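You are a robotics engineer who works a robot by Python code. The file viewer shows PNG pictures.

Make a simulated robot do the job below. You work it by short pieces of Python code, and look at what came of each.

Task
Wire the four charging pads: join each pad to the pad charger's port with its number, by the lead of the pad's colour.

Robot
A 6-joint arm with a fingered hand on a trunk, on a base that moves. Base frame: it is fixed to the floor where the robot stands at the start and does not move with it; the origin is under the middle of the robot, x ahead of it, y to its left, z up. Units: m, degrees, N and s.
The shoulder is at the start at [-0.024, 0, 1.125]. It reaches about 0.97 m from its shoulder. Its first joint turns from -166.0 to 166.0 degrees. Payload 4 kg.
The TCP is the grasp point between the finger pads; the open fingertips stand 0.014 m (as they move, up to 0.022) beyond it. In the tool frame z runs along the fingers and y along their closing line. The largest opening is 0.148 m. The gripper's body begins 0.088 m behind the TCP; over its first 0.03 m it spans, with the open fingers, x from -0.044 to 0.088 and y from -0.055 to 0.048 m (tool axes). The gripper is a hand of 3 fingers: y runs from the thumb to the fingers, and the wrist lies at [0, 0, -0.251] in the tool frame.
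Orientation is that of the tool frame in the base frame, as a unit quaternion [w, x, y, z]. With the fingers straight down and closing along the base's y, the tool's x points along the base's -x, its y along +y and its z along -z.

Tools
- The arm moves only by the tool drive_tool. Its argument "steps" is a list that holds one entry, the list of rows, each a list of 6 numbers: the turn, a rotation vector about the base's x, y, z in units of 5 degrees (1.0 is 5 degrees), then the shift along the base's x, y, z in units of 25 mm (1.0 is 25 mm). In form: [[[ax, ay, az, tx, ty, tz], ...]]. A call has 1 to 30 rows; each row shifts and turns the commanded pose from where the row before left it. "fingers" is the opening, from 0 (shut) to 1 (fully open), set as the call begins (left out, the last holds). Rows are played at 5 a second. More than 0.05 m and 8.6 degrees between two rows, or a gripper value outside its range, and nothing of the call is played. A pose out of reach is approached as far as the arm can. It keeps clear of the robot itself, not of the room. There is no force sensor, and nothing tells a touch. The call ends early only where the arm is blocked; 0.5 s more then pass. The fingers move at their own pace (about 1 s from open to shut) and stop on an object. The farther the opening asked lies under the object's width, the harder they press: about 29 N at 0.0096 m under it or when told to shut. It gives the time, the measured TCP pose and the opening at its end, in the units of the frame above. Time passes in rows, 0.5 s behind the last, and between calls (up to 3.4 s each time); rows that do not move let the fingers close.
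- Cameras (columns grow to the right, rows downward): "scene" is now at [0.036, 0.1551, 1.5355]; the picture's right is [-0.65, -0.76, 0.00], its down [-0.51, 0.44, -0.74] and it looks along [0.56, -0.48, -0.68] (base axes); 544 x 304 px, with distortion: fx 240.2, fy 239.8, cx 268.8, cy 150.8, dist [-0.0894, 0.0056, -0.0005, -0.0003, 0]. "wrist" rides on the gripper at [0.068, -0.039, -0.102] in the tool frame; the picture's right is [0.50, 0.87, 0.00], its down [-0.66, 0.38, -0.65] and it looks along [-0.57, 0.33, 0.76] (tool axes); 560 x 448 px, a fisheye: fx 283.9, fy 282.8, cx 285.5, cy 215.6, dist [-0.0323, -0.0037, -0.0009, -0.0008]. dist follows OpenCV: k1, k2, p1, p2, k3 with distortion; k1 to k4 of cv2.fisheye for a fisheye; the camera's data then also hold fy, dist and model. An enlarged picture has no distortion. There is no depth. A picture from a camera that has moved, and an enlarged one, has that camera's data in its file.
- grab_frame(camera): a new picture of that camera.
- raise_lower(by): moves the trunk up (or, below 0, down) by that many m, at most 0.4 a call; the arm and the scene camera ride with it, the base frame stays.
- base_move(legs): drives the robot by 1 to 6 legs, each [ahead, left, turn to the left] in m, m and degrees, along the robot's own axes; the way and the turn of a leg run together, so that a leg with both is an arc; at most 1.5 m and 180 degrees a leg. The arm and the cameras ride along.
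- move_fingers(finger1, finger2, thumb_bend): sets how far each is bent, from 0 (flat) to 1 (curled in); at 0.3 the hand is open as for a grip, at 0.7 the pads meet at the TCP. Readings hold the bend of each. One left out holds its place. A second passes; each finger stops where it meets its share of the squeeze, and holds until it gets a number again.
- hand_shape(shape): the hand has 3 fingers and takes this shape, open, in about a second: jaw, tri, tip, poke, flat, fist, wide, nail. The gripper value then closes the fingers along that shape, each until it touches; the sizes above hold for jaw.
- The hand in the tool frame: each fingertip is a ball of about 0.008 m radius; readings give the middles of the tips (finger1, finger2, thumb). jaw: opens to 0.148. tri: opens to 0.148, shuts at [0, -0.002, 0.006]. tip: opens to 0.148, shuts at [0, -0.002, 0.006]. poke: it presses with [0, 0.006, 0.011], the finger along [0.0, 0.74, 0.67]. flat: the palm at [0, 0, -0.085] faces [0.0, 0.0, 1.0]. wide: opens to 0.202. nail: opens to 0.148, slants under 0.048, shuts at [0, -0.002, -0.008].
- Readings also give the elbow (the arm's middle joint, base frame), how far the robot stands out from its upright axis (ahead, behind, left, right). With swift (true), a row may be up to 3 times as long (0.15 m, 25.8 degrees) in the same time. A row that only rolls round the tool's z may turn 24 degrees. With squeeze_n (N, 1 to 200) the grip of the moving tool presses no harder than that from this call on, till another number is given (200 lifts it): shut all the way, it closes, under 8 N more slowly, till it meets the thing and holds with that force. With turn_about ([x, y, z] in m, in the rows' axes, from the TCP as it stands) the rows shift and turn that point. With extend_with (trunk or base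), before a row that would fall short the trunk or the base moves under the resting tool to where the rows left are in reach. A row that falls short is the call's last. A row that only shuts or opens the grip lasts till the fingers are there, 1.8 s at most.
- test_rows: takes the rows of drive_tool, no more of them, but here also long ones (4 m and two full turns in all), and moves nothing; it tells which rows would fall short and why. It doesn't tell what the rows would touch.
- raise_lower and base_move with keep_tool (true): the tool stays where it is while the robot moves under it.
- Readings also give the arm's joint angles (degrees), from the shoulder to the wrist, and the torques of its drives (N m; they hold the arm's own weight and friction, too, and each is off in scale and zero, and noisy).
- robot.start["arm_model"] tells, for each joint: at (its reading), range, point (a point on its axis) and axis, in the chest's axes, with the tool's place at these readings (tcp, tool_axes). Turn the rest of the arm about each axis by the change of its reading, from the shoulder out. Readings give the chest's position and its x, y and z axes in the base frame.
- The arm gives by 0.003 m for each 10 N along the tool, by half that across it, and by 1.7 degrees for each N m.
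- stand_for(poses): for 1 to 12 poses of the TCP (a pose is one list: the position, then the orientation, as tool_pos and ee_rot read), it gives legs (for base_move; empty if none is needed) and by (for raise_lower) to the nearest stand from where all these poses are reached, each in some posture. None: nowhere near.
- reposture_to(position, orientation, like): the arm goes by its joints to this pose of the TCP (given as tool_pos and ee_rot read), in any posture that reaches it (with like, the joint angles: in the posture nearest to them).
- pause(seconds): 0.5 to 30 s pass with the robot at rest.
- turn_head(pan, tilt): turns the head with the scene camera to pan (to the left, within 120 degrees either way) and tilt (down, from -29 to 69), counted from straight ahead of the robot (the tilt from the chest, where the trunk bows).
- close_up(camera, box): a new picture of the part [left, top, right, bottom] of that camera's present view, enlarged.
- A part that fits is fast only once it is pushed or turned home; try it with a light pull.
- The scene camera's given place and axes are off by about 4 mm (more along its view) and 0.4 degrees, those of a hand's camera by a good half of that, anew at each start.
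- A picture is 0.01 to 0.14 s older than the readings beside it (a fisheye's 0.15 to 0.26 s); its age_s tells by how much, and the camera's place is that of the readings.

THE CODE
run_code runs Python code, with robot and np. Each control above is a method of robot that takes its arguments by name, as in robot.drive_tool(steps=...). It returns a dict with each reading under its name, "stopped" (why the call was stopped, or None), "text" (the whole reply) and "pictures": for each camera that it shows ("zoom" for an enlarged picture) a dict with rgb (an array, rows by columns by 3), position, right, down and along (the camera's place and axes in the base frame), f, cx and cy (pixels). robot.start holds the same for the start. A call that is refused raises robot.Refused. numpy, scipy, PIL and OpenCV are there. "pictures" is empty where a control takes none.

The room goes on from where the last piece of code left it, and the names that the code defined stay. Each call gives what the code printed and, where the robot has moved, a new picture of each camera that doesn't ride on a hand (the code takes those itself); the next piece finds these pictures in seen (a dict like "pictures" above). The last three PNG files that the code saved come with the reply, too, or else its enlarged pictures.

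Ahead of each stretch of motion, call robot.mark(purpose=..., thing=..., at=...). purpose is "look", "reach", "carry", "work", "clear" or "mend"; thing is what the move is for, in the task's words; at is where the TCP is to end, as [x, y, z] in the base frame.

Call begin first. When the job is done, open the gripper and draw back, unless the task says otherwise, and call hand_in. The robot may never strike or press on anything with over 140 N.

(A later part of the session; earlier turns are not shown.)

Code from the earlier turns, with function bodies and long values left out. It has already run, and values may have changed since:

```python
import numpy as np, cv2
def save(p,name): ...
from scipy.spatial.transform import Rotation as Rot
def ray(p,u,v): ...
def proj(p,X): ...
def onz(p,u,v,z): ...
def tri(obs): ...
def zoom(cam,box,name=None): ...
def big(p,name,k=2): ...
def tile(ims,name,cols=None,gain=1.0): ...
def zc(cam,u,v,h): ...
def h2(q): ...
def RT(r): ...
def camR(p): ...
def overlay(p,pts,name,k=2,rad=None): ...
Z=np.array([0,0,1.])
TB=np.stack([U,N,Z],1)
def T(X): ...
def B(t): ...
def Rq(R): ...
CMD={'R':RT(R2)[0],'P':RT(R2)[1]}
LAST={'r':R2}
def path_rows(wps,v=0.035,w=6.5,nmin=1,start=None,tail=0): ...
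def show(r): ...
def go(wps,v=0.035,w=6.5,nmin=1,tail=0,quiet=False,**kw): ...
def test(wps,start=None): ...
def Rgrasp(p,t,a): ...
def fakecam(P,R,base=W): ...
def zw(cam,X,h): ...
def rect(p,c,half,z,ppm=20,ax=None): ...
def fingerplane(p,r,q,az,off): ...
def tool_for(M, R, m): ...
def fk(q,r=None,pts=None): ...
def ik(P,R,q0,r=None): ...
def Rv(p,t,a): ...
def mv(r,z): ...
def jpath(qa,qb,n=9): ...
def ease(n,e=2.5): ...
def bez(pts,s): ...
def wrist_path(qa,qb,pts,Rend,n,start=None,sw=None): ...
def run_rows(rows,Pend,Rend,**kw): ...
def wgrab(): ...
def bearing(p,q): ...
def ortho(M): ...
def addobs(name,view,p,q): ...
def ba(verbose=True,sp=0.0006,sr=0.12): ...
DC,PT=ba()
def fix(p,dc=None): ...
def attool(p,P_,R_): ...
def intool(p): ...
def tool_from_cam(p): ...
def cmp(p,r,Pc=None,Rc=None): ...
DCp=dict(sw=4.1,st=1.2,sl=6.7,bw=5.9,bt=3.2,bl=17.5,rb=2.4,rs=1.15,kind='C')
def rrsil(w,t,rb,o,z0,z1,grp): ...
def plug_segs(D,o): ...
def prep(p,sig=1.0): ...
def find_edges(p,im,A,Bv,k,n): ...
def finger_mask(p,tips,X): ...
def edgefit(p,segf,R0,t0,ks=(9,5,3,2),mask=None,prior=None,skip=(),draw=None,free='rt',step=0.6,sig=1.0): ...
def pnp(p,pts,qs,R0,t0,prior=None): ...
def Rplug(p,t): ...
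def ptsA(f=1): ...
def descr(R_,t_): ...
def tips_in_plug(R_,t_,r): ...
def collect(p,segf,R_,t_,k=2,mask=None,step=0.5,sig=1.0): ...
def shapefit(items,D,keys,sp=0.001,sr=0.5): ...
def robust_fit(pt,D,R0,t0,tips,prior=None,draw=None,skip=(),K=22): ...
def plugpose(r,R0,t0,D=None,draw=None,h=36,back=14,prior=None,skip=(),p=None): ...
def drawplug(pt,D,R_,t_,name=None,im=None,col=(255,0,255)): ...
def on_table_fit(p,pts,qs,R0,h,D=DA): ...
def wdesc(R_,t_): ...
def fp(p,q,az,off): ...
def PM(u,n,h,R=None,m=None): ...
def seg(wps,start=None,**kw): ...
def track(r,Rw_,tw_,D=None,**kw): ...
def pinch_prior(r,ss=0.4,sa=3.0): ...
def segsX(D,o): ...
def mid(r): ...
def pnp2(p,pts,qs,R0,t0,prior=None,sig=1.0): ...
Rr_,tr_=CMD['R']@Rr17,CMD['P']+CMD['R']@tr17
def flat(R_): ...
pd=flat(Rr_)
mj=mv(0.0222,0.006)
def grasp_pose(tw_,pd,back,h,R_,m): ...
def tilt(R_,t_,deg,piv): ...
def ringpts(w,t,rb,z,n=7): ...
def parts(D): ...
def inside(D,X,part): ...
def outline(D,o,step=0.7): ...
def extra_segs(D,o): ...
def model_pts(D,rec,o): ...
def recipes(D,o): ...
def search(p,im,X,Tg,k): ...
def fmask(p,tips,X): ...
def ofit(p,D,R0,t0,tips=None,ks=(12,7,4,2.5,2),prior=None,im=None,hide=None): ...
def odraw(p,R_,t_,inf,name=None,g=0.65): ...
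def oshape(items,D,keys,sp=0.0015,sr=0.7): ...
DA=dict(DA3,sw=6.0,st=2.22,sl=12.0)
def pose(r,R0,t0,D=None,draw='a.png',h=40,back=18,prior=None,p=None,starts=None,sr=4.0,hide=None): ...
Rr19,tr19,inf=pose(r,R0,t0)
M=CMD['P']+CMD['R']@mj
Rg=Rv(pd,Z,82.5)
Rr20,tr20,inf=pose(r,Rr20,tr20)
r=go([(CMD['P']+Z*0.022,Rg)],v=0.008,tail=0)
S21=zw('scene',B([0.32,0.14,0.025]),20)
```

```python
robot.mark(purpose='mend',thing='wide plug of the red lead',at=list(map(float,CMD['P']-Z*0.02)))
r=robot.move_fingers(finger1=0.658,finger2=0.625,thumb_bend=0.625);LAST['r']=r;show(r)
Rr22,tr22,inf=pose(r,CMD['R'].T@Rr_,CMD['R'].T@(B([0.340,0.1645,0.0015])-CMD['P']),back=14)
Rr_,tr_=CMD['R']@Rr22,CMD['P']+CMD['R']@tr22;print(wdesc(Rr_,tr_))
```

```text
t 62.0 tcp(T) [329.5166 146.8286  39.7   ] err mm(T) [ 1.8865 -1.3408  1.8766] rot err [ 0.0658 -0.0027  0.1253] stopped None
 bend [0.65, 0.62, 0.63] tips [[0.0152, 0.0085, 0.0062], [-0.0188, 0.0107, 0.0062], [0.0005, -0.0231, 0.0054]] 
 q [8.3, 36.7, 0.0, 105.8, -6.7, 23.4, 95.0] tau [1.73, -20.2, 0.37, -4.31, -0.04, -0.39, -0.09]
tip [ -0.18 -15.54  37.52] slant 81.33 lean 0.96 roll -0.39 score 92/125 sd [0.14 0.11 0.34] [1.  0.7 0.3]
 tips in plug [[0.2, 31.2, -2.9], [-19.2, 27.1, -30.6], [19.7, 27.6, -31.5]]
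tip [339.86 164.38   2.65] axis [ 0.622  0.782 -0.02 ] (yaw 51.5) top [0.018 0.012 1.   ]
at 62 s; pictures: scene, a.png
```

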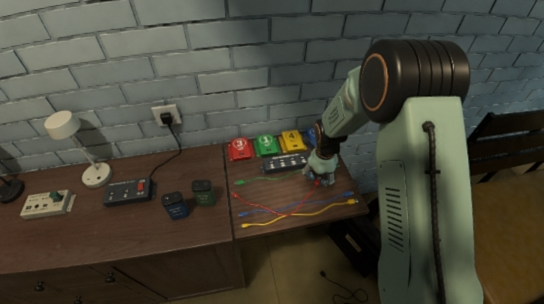

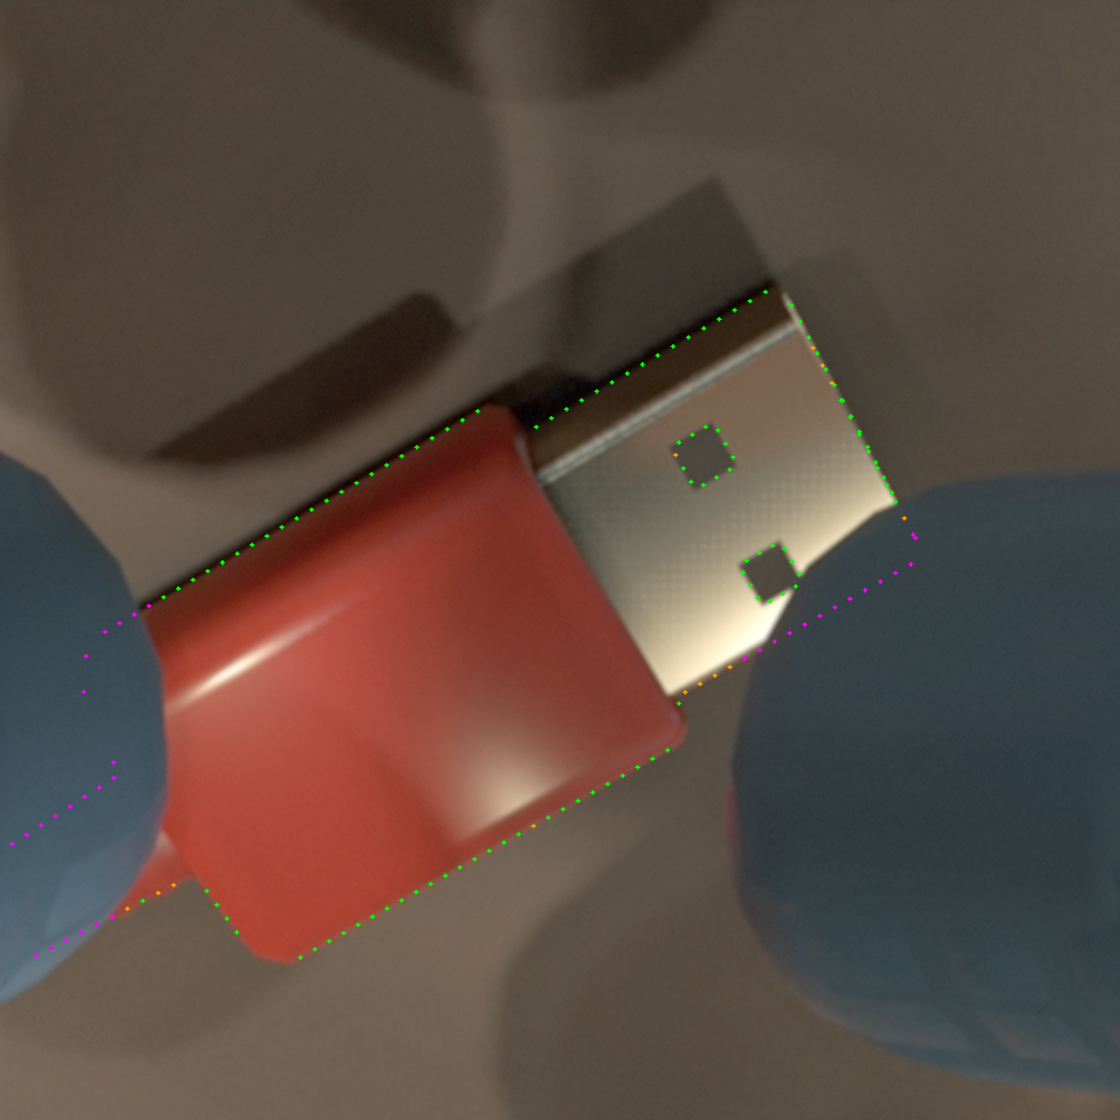

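```python
import inspect
import dis
pw=robot.grab_frame(camera='wrist')['pictures']['wrist']
big(pw,'a.png',2)
ps=robot.grab_frame(camera='scene')['pictures']['scene']
big(ps,'b.png',3)
print(DA); print(DCp); print(DC)
print(Rr22,tr22)
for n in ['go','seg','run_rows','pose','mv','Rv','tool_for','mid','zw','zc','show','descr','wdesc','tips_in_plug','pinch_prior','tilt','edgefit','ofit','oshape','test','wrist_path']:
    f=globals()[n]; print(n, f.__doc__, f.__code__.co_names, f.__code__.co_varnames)
```

```text
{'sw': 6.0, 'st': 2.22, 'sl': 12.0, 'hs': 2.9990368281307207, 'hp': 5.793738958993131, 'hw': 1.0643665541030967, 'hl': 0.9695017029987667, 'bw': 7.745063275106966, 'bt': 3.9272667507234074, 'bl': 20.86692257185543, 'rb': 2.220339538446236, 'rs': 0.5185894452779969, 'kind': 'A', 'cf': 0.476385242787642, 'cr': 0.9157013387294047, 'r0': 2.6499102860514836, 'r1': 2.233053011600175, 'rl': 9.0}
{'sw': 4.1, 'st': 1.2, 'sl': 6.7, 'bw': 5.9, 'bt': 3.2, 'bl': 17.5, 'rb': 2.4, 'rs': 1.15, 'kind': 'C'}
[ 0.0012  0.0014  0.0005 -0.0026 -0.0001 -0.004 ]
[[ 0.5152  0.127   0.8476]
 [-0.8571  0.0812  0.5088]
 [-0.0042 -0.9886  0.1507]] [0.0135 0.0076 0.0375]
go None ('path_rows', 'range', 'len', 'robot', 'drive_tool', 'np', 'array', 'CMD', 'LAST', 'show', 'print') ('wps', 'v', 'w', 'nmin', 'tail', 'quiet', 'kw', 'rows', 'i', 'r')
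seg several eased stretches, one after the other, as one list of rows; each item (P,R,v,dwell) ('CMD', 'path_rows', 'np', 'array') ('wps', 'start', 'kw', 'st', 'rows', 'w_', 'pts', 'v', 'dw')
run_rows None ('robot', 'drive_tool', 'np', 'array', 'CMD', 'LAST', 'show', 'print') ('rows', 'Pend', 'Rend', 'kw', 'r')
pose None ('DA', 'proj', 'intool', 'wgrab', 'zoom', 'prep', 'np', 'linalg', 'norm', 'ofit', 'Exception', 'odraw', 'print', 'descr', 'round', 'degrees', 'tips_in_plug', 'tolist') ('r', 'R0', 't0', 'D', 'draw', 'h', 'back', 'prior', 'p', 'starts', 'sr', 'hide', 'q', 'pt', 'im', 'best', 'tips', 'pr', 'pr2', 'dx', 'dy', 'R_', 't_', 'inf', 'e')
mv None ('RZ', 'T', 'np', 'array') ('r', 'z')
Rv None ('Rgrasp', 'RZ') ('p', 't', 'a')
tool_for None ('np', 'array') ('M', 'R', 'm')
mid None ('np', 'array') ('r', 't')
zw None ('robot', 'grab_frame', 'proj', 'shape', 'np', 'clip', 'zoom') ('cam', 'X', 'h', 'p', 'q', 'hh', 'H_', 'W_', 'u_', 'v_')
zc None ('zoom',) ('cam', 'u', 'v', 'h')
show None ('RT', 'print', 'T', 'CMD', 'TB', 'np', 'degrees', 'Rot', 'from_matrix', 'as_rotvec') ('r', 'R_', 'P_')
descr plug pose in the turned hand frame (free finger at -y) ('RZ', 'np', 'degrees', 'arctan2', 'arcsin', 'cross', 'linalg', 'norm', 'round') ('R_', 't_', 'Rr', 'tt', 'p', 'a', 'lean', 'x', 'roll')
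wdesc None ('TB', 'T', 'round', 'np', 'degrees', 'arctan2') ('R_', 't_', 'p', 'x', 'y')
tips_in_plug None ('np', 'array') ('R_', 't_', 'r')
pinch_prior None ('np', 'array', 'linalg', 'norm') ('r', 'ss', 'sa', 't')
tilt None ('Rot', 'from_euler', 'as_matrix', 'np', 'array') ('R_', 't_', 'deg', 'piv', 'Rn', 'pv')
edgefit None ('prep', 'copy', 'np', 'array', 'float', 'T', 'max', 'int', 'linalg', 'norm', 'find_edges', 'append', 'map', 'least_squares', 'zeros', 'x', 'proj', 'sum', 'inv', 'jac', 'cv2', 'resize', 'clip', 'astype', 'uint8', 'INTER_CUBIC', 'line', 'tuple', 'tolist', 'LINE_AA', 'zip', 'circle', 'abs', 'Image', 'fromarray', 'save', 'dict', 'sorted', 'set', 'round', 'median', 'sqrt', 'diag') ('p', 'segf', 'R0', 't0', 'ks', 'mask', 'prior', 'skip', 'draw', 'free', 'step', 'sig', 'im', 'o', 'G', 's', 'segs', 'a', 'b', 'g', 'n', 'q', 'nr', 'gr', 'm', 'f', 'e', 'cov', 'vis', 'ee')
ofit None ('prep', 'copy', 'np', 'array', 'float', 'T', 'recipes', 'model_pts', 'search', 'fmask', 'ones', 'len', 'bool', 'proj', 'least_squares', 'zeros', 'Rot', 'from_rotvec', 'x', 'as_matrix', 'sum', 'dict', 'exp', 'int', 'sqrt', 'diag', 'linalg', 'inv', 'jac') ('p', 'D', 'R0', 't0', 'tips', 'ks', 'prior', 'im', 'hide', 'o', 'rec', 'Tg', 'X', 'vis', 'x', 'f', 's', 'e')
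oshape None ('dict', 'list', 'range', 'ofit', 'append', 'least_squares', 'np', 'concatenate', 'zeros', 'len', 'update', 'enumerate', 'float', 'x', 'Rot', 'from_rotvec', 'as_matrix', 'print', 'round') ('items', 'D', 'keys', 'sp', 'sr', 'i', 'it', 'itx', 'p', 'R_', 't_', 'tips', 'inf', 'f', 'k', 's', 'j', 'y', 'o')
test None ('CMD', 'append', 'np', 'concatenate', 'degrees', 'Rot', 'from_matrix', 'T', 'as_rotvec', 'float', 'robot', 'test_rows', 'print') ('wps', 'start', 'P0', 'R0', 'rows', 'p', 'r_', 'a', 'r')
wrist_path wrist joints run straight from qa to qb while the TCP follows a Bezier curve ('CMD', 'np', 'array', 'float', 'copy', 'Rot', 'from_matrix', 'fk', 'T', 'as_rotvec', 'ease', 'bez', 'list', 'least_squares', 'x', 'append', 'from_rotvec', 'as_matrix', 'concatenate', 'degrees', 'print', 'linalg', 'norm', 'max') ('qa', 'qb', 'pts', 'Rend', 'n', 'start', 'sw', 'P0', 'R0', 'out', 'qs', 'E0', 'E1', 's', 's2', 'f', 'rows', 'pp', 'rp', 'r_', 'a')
at 62 s; pictures: a.png, b.png
```

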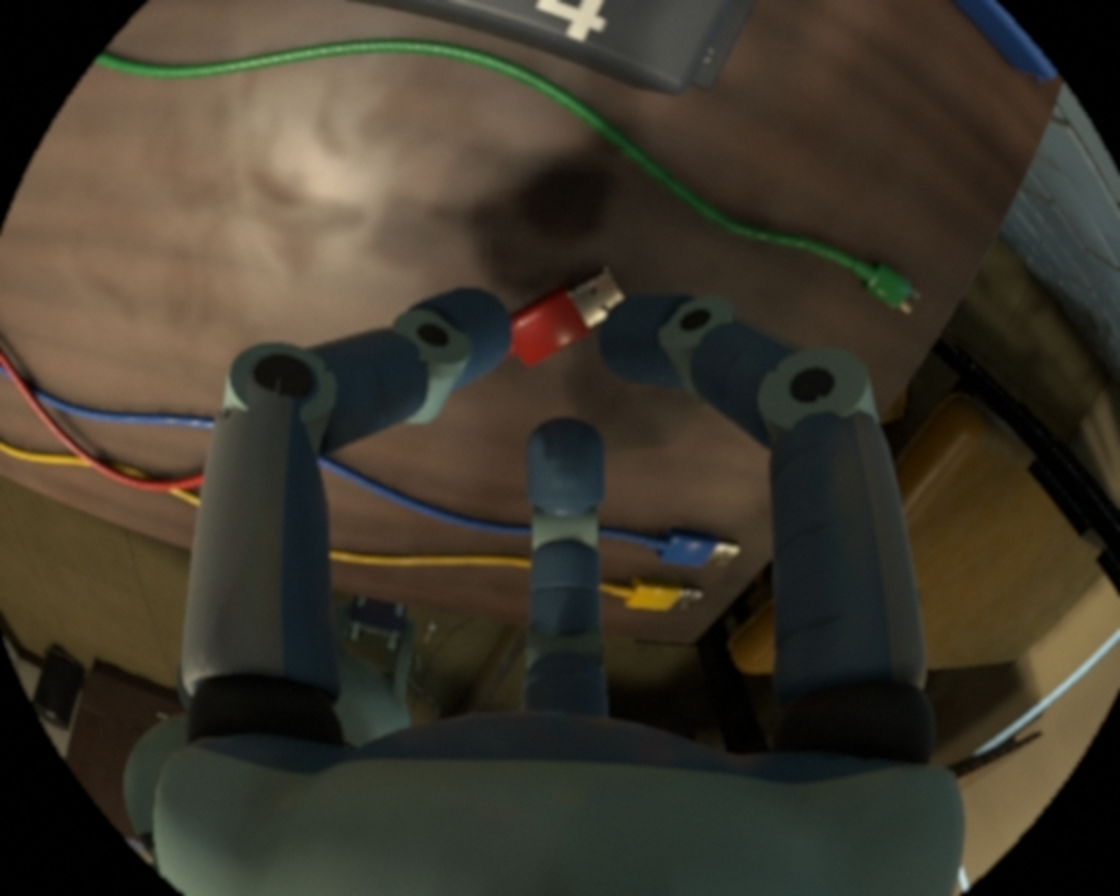

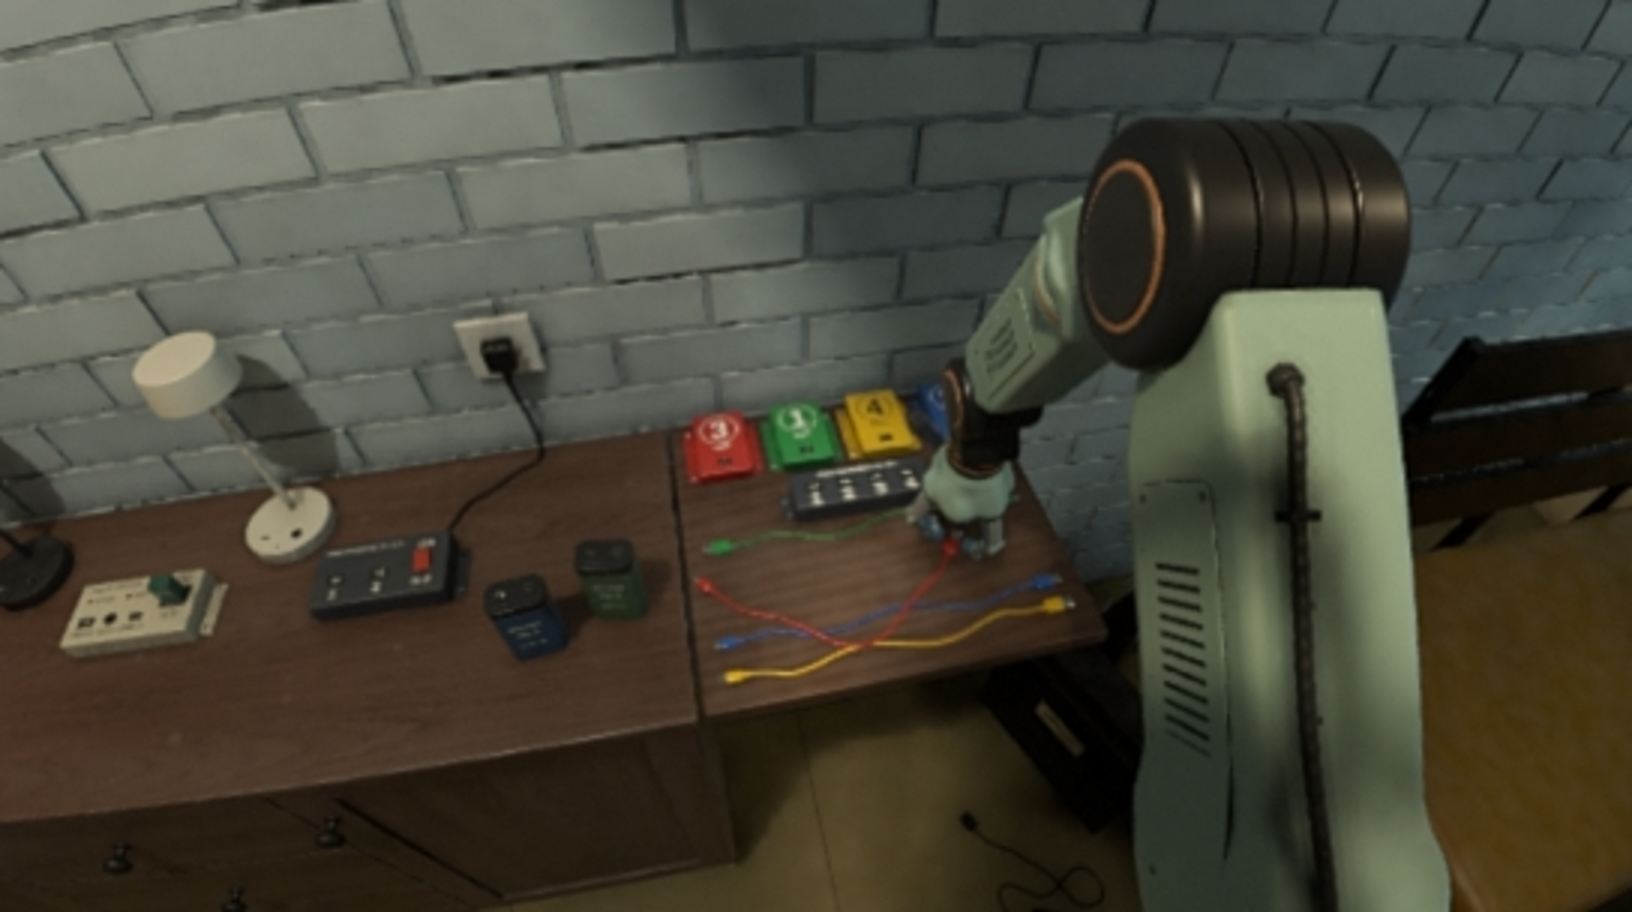

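View /tmp

```text
4.0K	/tmp
```

```python
r=LAST['r']
Rw_=CMD['R']@Rr22; tw_=CMD['P']+CMD['R']@tr22
print(wdesc(Rw_,tw_)); print(tips_in_plug(Rr22,tr22,r))
print(Rw_.T@TB if TB.shape==(3,3) else TB)
print(pd, mid(r))
M0=CMD['P']+CMD['R']@mid(r)
Rg2=Rv(pd,Z,84.0)
print(np.degrees(Rot.from_matrix(Rg2@CMD['R'].T).as_rotvec()))
M1=M0+pd*0.001-Z*0.0207
P1=tool_for(M1,Rg2,mid(r))
print(T(P1),T(CMD['P']))
for t_ in r['fingertips']:
    print(np.round(T(P1+Rg2@np.array(t_))*1000,1), np.round(Rw_.T@(P1+Rg2@np.array(t_)-tw_)*1000,1))
```

```text
tip [339.86 164.38   2.65] axis [ 0.622  0.782 -0.02 ] (yaw 51.5) top [0.018 0.012 1.   ]
[[  0.2261  31.2452  -2.8718]
 [-19.1758  27.1046 -30.5713]
 [ 19.7396  27.602  -31.5291]]
[[-0.7824  0.6227  0.0065]
 [ 0.0178  0.0119  0.9998]
 [ 0.6225  0.7824 -0.0204]]
[ 0.5801 -0.8146  0.    ] [-0.0092 -0.0062  0.0058]
[1.2219 0.8701 0.    ]
[0.3284 0.1491 0.0169] [0.3276 0.1482 0.0378]
[339.1 163.5  12.5] [ 0.1  9.8 -1.4]
[336.9 129.6   9.5] [-19.3   6.4 -29.2]
[305.9 153.1  10.3] [ 19.6   6.9 -30.1]
at 62 s; pictures: none, as the robot has not moved
```

```python
robot.mark(purpose='mend',thing='red lead, wide plug',at=P1.tolist())
r=go([(P1,Rg2)],v=0.008,tail=1)
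Rp0=Rg2.T@Rw_; tp0=Rg2.T@(tw_-P1)
Rt0,tt0=tilt(Rp0,tp0,7,[0,-0.00393,-0.012])
print(descr(Rp0,tp0),descr(Rt0,tt0))
out=pose(r,Rt0,tt0)
print(len(out), r['joint torques'], r['fingertips'])
```

```text
t 63.5 tcp(T) [329.1895 148.9245  18.8   ] err mm(T) [ 0.8375 -0.1842  1.9454] rot err [ 0.5069 -0.2904  0.2633] stopped None
 bend [0.65, 0.62, 0.63] tips [[0.0152, 0.0085, 0.0062], [-0.0188, 0.0107, 0.0062], [0.0005, -0.0231, 0.0054]] 
 q [8.6, 39.7, 0.0, 104.1, -5.3, 23.0, 93.5] tau [1.47, -19.89, 0.27, -2.96, -0.08, -0.27, -0.07]
tip [ -0.18 -17.53  16.12] slant 82.83 lean 0.96 roll -0.39 tip [ -0.18 -17.53  16.13] slant 75.83 lean 0.91 roll -0.51
tip [  0.28 -17.32  17.93] slant 74.79 lean 1.11 roll -2.06 score 79/98 sd [0.69 0.3  1.07] [2.3 1.8 1. ]
 tips in plug [[0.9, 11.3, -3.0], [-18.8, 4.6, -30.0], [20.1, 3.9, -31.1]]
3 [1.47, -19.89, 0.27, -2.96, -0.08, -0.27, -0.07] [[0.0152, 0.0085, 0.0062], [-0.0188, 0.0107, 0.0062], [0.0005, -0.0231, 0.0054]]
at 64 s; pictures: scene, a.png
```

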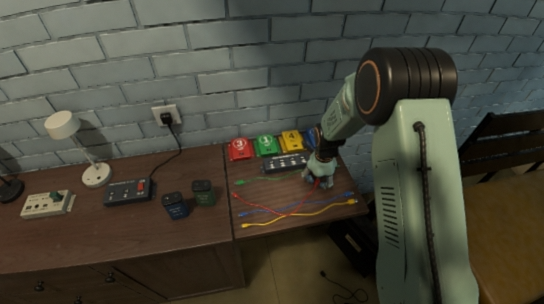

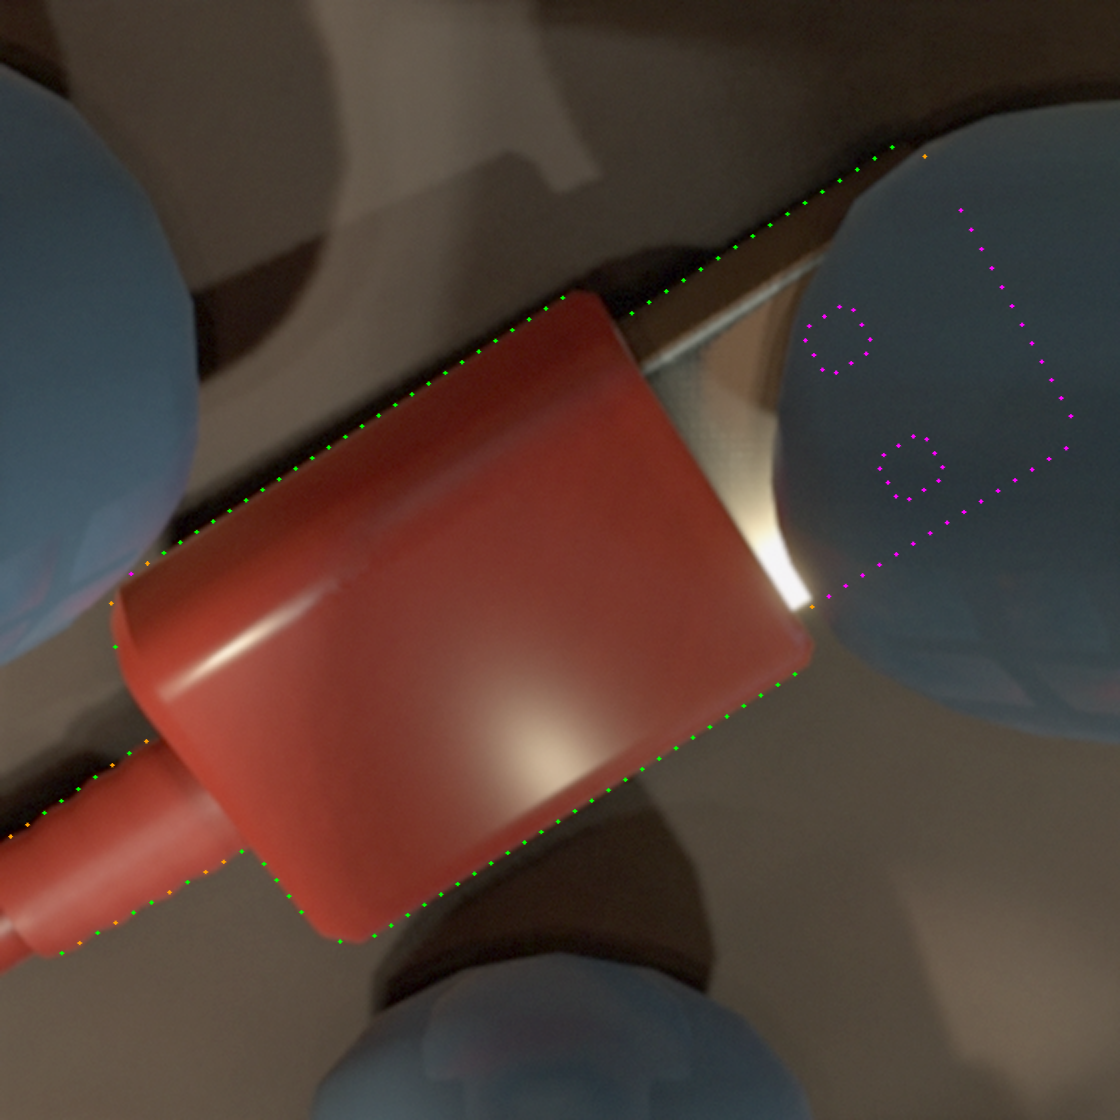

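```python
Ra,ta,infa=out
r=robot.move_fingers(finger2=0.72,thumb_bend=0.72); LAST['r']=r
show(r)
print(r['fingertips'],r['bend'])
out=pose(r,Ra,ta)
```

```text
t 64.8 tcp(T) [328.2016 147.3676  18.4   ] err mm(T) [-0.1505 -1.7411  1.5454] rot err [ 0.5069 -0.2904  0.2633] stopped None
 bend [0.65, 0.64, 0.68] tips [[0.0149, 0.0084, 0.0055], [-0.0149, 0.0102, 0.0074], [-0.0005, -0.0151, 0.008]] 
 q [8.5, 39.6, 0.0, 104.2, -5.2, 23.0, 93.5] tau [2.36, -18.73, 0.47, -3.78, -0.12, -0.2, -0.18]
[[0.0149, 0.0084, 0.0055], [-0.0149, 0.0102, 0.0074], [-0.0005, -0.0151, 0.008]] [0.65, 0.64, 0.68]
tip [  0.39 -18.04  18.11] slant 74.51 lean -0.48 roll -2.95 score 55/79 sd [0.88 0.44 1.43] [2.4 2.6 1.2]
 tips in plug [[1.2, 11.9, -4.3], [-15.5, 4.2, -27.9], [13.6, 2.1, -27.7]]
at 65 s; pictures: scene, a.png
```

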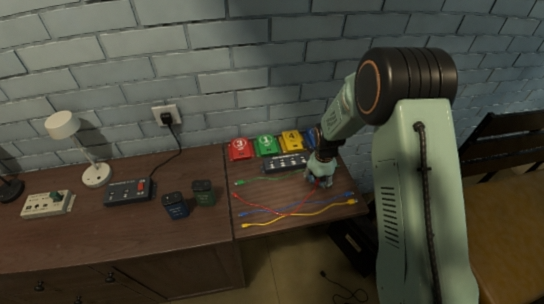

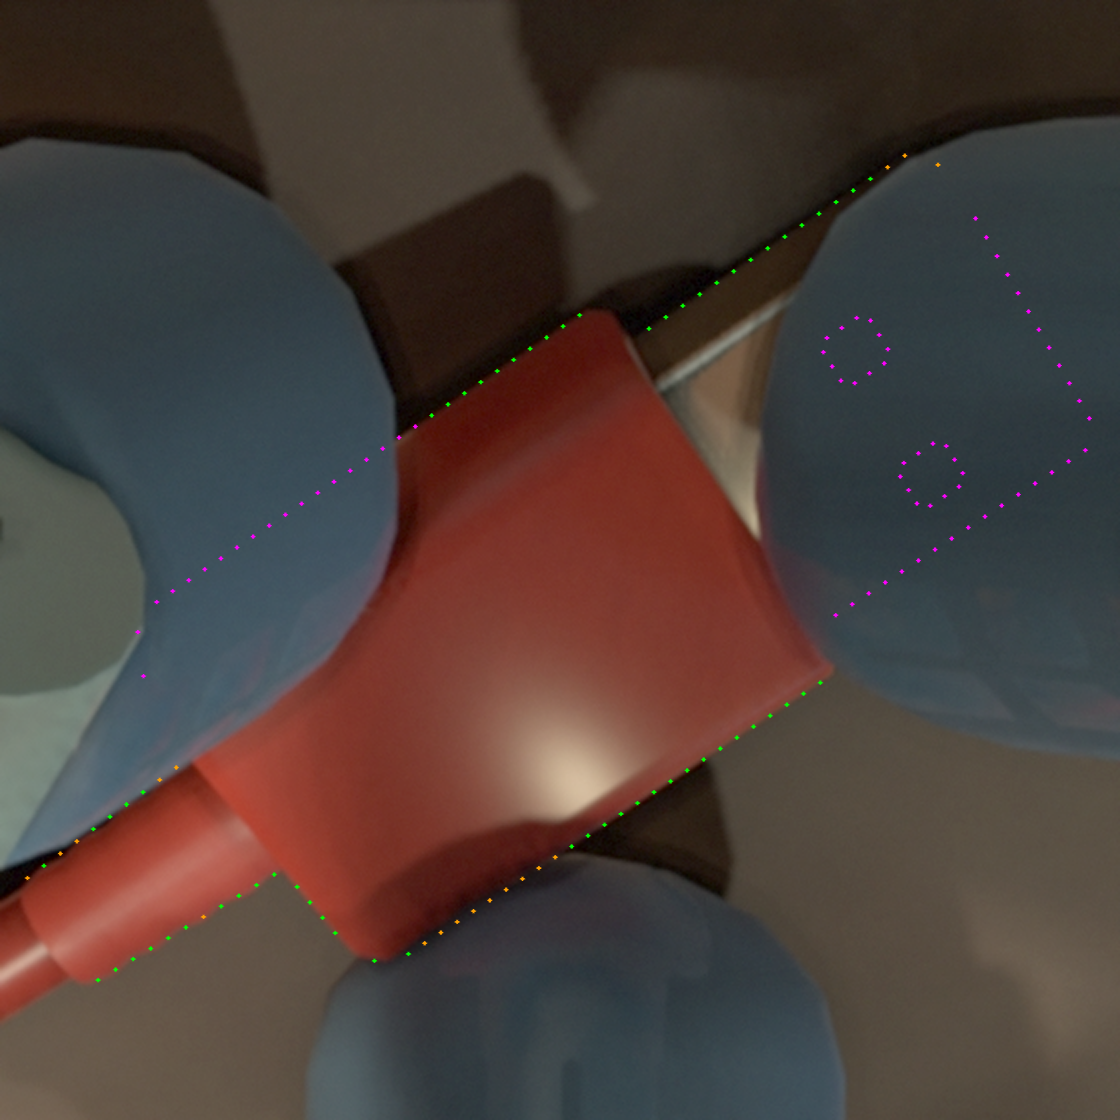

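```python
Ra,ta,infa=out
P2=CMD['P']+Z*0.018
robot.mark(purpose='carry',thing='red lead, wide plug',at=P2.tolist())
r=go([(P2,CMD['R'])],v=0.008,tail=1)
out=pose(r,Ra,ta)
```

```text
t 66.0 tcp(T) [329.0196 148.4543  36.    ] err mm(T) [ 0.6676 -0.6544  1.1454] rot err [-0.0702 -0.2181  0.1358] stopped None
 bend [0.65, 0.66, 0.72] tips [[0.0151, 0.0089, 0.0062], [-0.0125, 0.0062, 0.0067], [0.0009, -0.0034, 0.0035]] 
 q [8.6, 37.7, 0.0, 103.9, -4.5, 25.7, 92.8] tau [2.08, -20.24, 0.09, -5.1, 0.05, -0.3, -0.1]
tip [ -1.64 -20.53  13.77] slant 76.28 lean 2.35 roll -2.98 score 10/35 sd [2.9  1.8  5.92] [3.5 3.7 1.9]
 tips in plug [[-1.6, 6.7, -4.6], [-14.4, 0.9, -28.6], [1.1, 4.8, -23.3]]
at 66 s; pictures: scene, a.png
```

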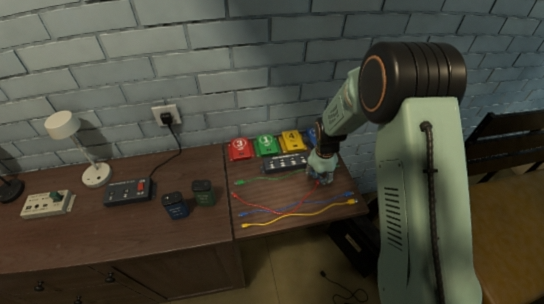

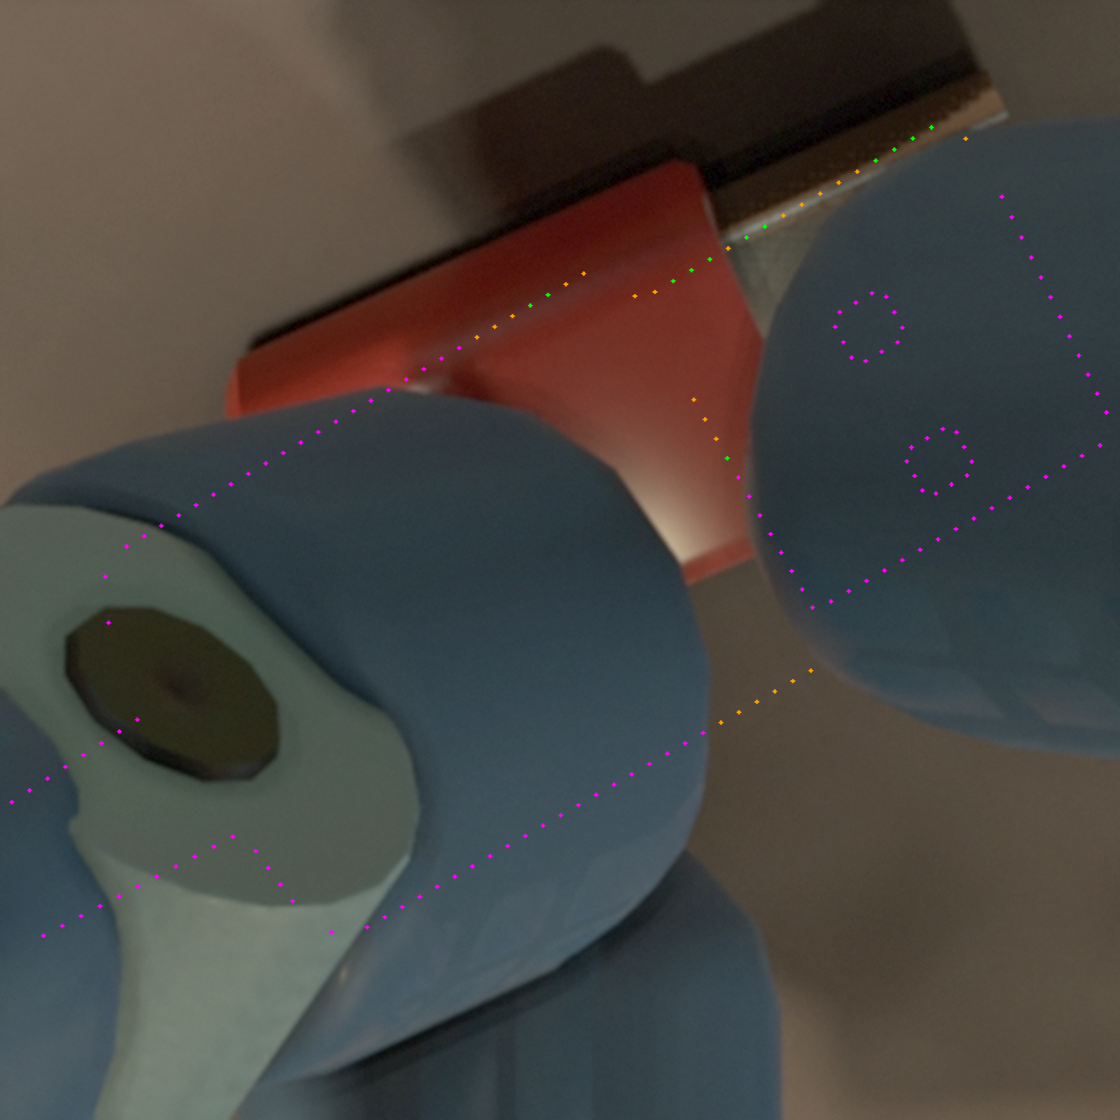

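```python
Rg3=Rv(pd,Z,88.0)
def tipsN(r_,z_=-0.008): return np.array([[r_*0.866,r_*0.5,z_],[-r_*0.866,r_*0.5,z_],[0,-r_,z_]])
tipw=tw_.copy()
Tt=tipsN(0.021)[0]
# free finger 13 mm over its pressing place
Pw=tipw-pd*0.0014+Z*0.024-Rg3@Tt
print(T(Pw),T(CMD['P']))
robot.mark(purpose='mend',thing='red lead, wide plug',at=Pw.tolist())
r=go([(Pw,Rg3)],v=0.003,nmin=5,tail=2,fingers=0.18)
out=pose(r,Rg3.T@Rw_,Rg3.T@(tw_-Pw))
```

```text
[0.3264 0.1468 0.0179] [0.3284 0.1491 0.0349]
t 68.1 tcp(T) [326.7963 146.8334  18.5   ] err mm(T) [ 0.405  -0.0162  0.5768] rot err [ 0.4875 -0.2205  0.0614] stopped None
 bend [0.68, 0.67, 0.56] tips [[0.0193, 0.0111, -0.0082], [-0.0186, 0.0113, -0.0076], [0.0001, -0.0207, -0.0078]] 
 q [9.4, 40.7, 0.0, 101.1, 0.3, 28.5, 87.7] tau [1.46, -21.41, 0.51, -4.15, 0.01, -0.33, -0.04]
tip [  0.61 -21.77  14.21] slant 87.79 lean 7.69 roll -2.71 score 32/99 sd [0.22 0.19 0.48] [0.9 0.8 0.4]
 tips in plug [[1.7, 22.4, -0.5], [-21.7, 21.6, -30.3], [15.0, 20.1, -35.1]]
at 68 s; pictures: scene, a.png
```

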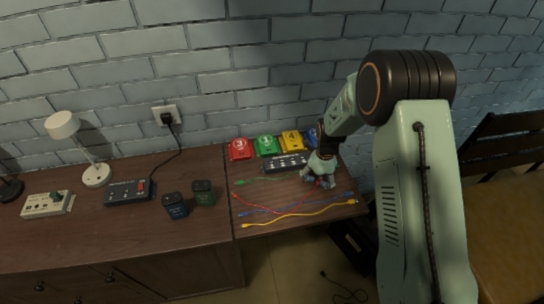

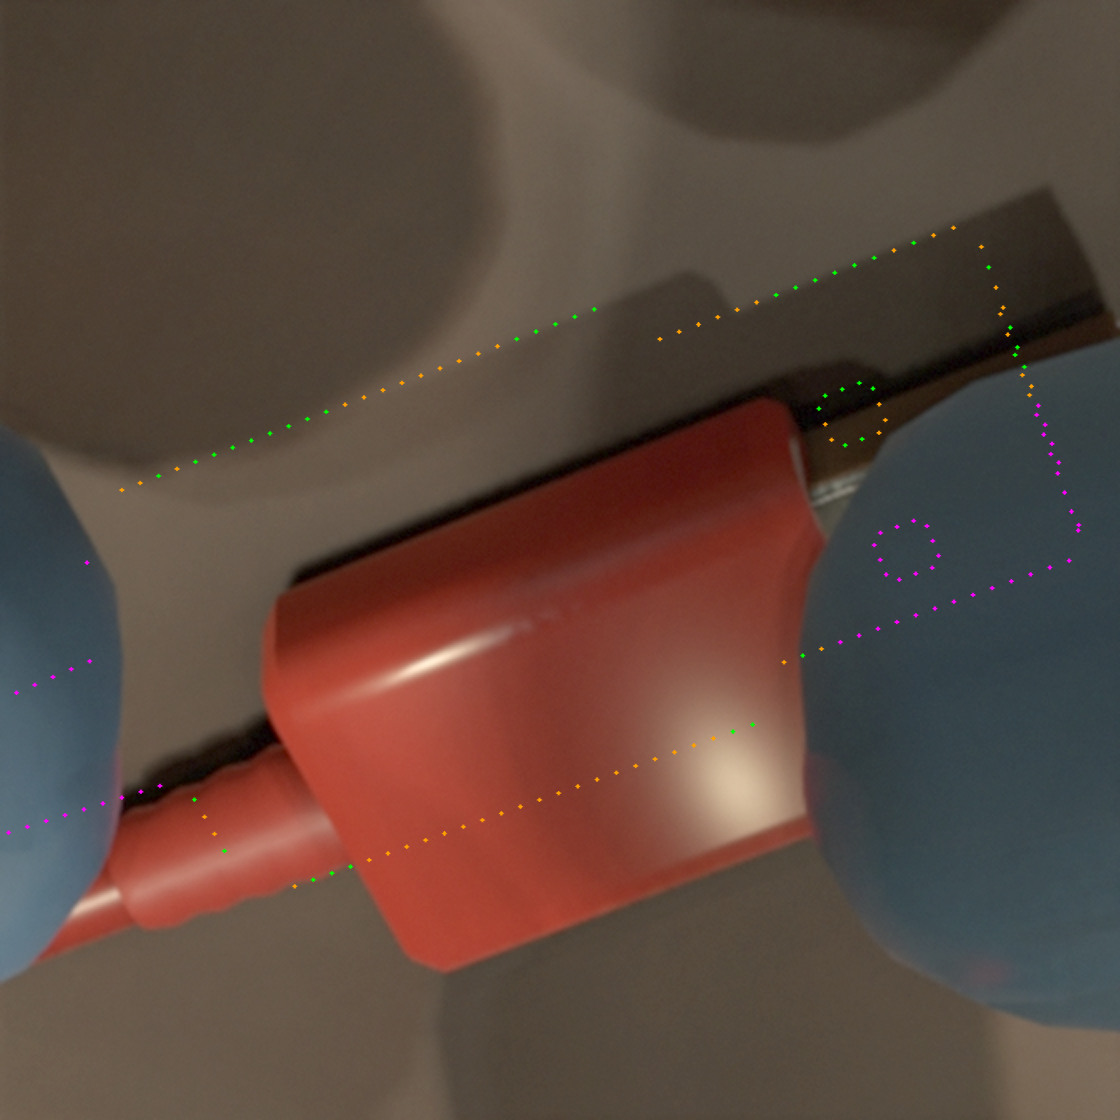

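```python
R0=Rg3.T@Rw_; t0=Rg3.T@(tw_-Pw)
R0b=R0@Rot.from_euler('y',5,degrees=True).as_matrix()
for d in ([0.003,0,0.007],):
    out=pose(r,R0b,t0+R0@np.array(d),h=48)
Ra,ta,infa=out
print(wdesc(CMD['R']@Ra,CMD['P']+CMD['R']@ta))
```

```text
tip [ -3.67 -25.33  15.89] slant 83.20 lean -2.20 roll -2.51 score 28/125 sd [0.23 0.24 0.6 ] [1.4 1.1 0.4]
 tips in plug [[-2.4, 23.7, -6.0], [-20.4, 20.0, -39.2], [16.6, 18.6, -37.6]]
tip [339.24 169.6    2.92] axis [ 0.576  0.813 -0.084] (yaw 54.7) top [0.087 0.041 0.995]
at 68 s; pictures: a.png
```

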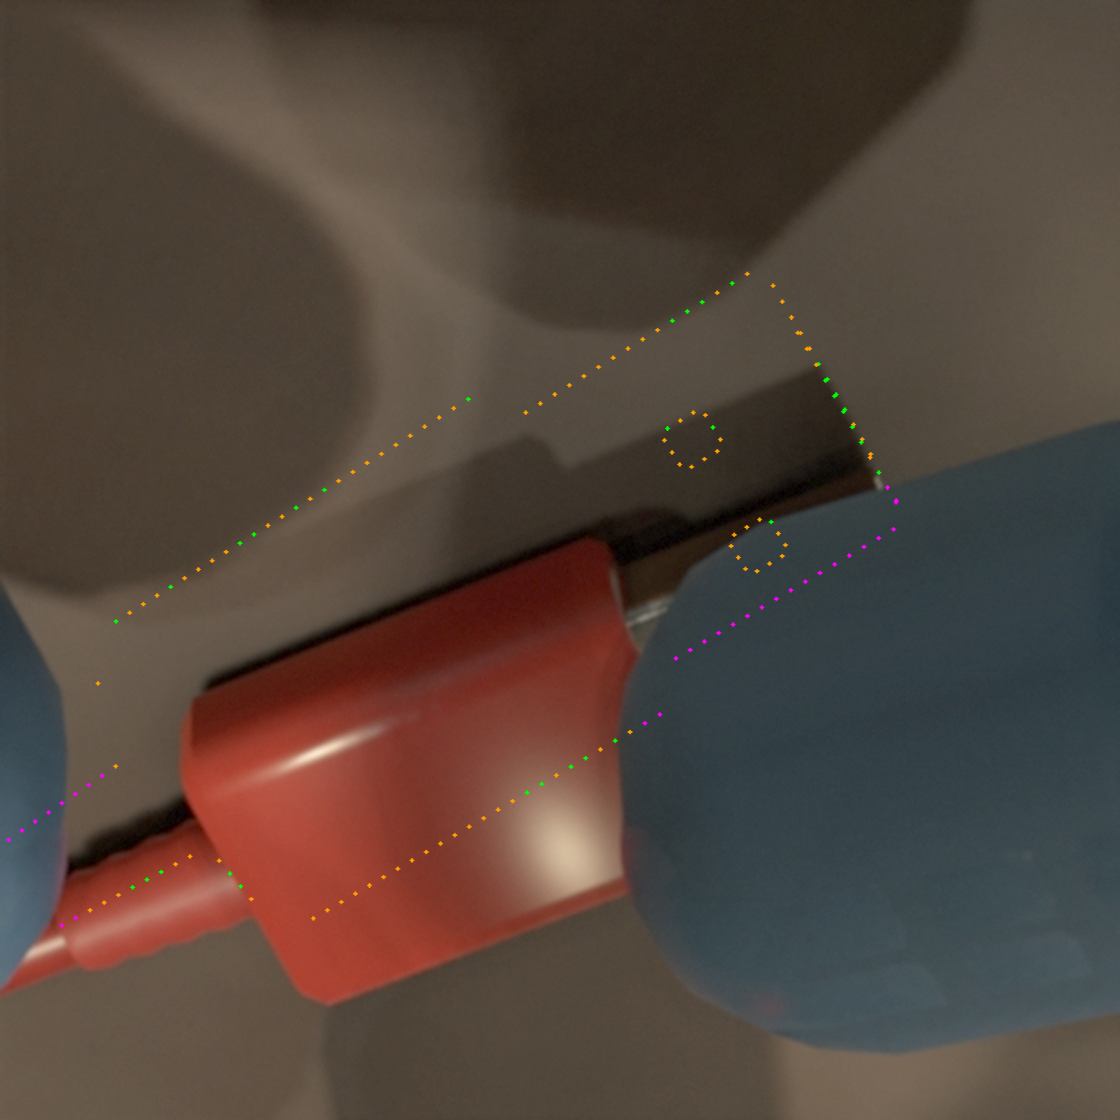

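```python
import cv2
from scipy.optimize import minimize
def cmask(rgb,col):
    a=cv2.GaussianBlur(rgb.astype(np.float32),(0,0),1.5); R_,G_,B_=a[...,0],a[...,1],a[...,2]; s=R_+G_+B_+1e-3
    if col=='red': return np.clip((R_/s-0.47)/0.08,0,1)
    if col=='green': return np.clip((G_/s-0.41)/0.06,0,1)
    if col=='blue': return np.clip((B_/s-0.47)/0.05,0,1)
    if col=='yellow': return np.clip((0.19-B_/s)/0.06,0,1)*np.clip((G_/s-0.30)/0.04,0,1)
def body_pts(D):
    P_=[]
    for p_ in (-D['sl'],-D['sl']-D['bl']):
        for a in np.arange(0,360,30):
            c,s=np.cos(np.radians(a+15)),np.sin(np.radians(a+15))
            P_.append([np.sign(c)*(D['bw']-D['rb'])+D['rb']*c,np.sign(s)*(D['bt']-D['rb'])+D['rb']*s,p_])
    return np.array(P_)/1000
def relief_pts(D):
    P_=[]
    for p_,r_ in ((-D['sl']-D['bl'],D['r0']),(-D['sl']-D['bl']-D['rl'],D['r1'])):
        for a in np.arange(0,360,45): P_.append([r_*np.cos(np.radians(a)),r_*np.sin(np.radians(a)),p_])
    return np.array(P_)/1000
def projs(p,X): return np.array([proj(p,x) for x in X])[:,:2]
def coarse(pt,col,R0,t0,D,mode='table',rng=(8,8,12)):
    k=4; m=cmask(pt['rgb'],col); m=cv2.resize(m,None,fx=1/k,fy=1/k,interpolation=cv2.INTER_AREA)
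    a=cv2.resize(pt['rgb'].astype(np.float32),None,fx=1/k,fy=1/k,interpolation=cv2.INTER_AREA)
    fing=((a[...,2]>a[...,0]*1.05)&(m<0.3))
    wgt=np.where(fing,-0.1,2*m-1)
    Bp,Rp=body_pts(D),relief_pts(D); c=np.array([0,0,-(D['sl']+D['bl']/2)/1000])
    def mk(x):
        rv=[0,x[2],0] if mode=='table' else [x[3],x[2],0]
        R_=R0@Rot.from_rotvec(np.radians(rv)).as_matrix()
        return R_,t0+R0@c-R_@c+R0@np.array([x[0],x[4] if mode!='table' else 0,x[1]])/1000
    def sc(x):
        R_,t_=mk(x); im=np.zeros(m.shape,np.uint8)
        for Q in (Bp,Rp):
            q=proj(pt,Q@R_.T+t_); q=np.asarray(q)[:,:2]
            cv2.fillConvexPoly(im,cv2.convexHull(np.round((q+0.5)/k*16-8).astype(np.int32)),255,cv2.LINE_AA,4)
        return -(wgt*im).sum()/255
    best=[]
    g=np.random.default_rng(0)
    lim=np.array(list(rng)+([0,0] if mode=='table' and len(rng)==3 else []),float)
    for i in range(500):
        x=g.uniform(-1,1,5)*lim; best.append((sc(x),x))
    best.sort(key=lambda e:e[0]); res=[]
    for s,x in best[:4]:
        o=minimize(sc,x,method='Nelder-Mead',options=dict(initial_simplex=np.vstack([x,x+np.diag([1.5,1.5,4,4,1.5])]),maxfev=250)); res.append((o.fun,o.x))
    res.sort(key=lambda e:e[0]); x=res[0][1]
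    print('coarse',np.round(x,1),round(res[0][0]))
    return mk(x)
def wz(R0,t0,h=48,back=18):
    q=proj(intool(wgrab()),t0-R0[:,2]*back/1000)
    return zoom('wrist',[q[0]-h,q[1]-h,q[0]+h,q[1]+h])
pz=wz(R0,t0,56)
print(pz['rgb'].shape)
Rc_,tc_=coarse(intool(pz),'red',R0,t0,DA)
out=pose(r,Rc_,tc_,h=48)
Ra,ta,infa=out
print(wdesc(CMD['R']@Ra,CMD['P']+CMD['R']@ta))
```

```text
Traceback (most recent call last):
  File "code83", line 53, in <module>
    pz=wz(R0,t0,56)
  File "code83", line 52, in wz
    return zoom('wrist',[q[0]-h,q[1]-h,q[0]+h,q[1]+h])
                                ~^^^
IndexError: index 1 is out of bounds for axis 0 with size 1
at 68 s; pictures: none, as the robot has not moved
```

```python
def wz(R0,t0,h=48,back=18):
    q=proj(intool(wgrab()),t0-R0[:,2]*back/1000)[0]
    return zoom('wrist',[float(q[0]-h),float(q[1]-h),float(q[0]+h),float(q[1]+h)])
pz=wz(R0,t0,56)
print(pz['rgb'].shape)
Rc_,tc_=coarse(intool(pz),'red',R0,t0,DA)
out=pose(r,Rc_,tc_,h=48)
Ra,ta,infa=out
print(wdesc(CMD['R']@Ra,CMD['P']+CMD['R']@ta))
```

```text
(560, 560, 3)
coarse [-4.9  3.7 -5.9 -2.5  0.4] -1486
tip [  7.67 -24.29  16.83] slant 86.72 lean 6.59 roll 0.25 score 78/88 sd [0.47 0.43 1.03] [1.5 1.9 1. ]
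 tips in plug [[7.2, 24.9, -4.3], [-15.6, 22.3, -34.5], [21.3, 22.7, -38.6]]
tip [347.63 161.89   1.95] axis [ 0.696  0.717 -0.022] (yaw 45.9) top [0.01  0.021 1.   ]
at 68 s; pictures: a.png
```

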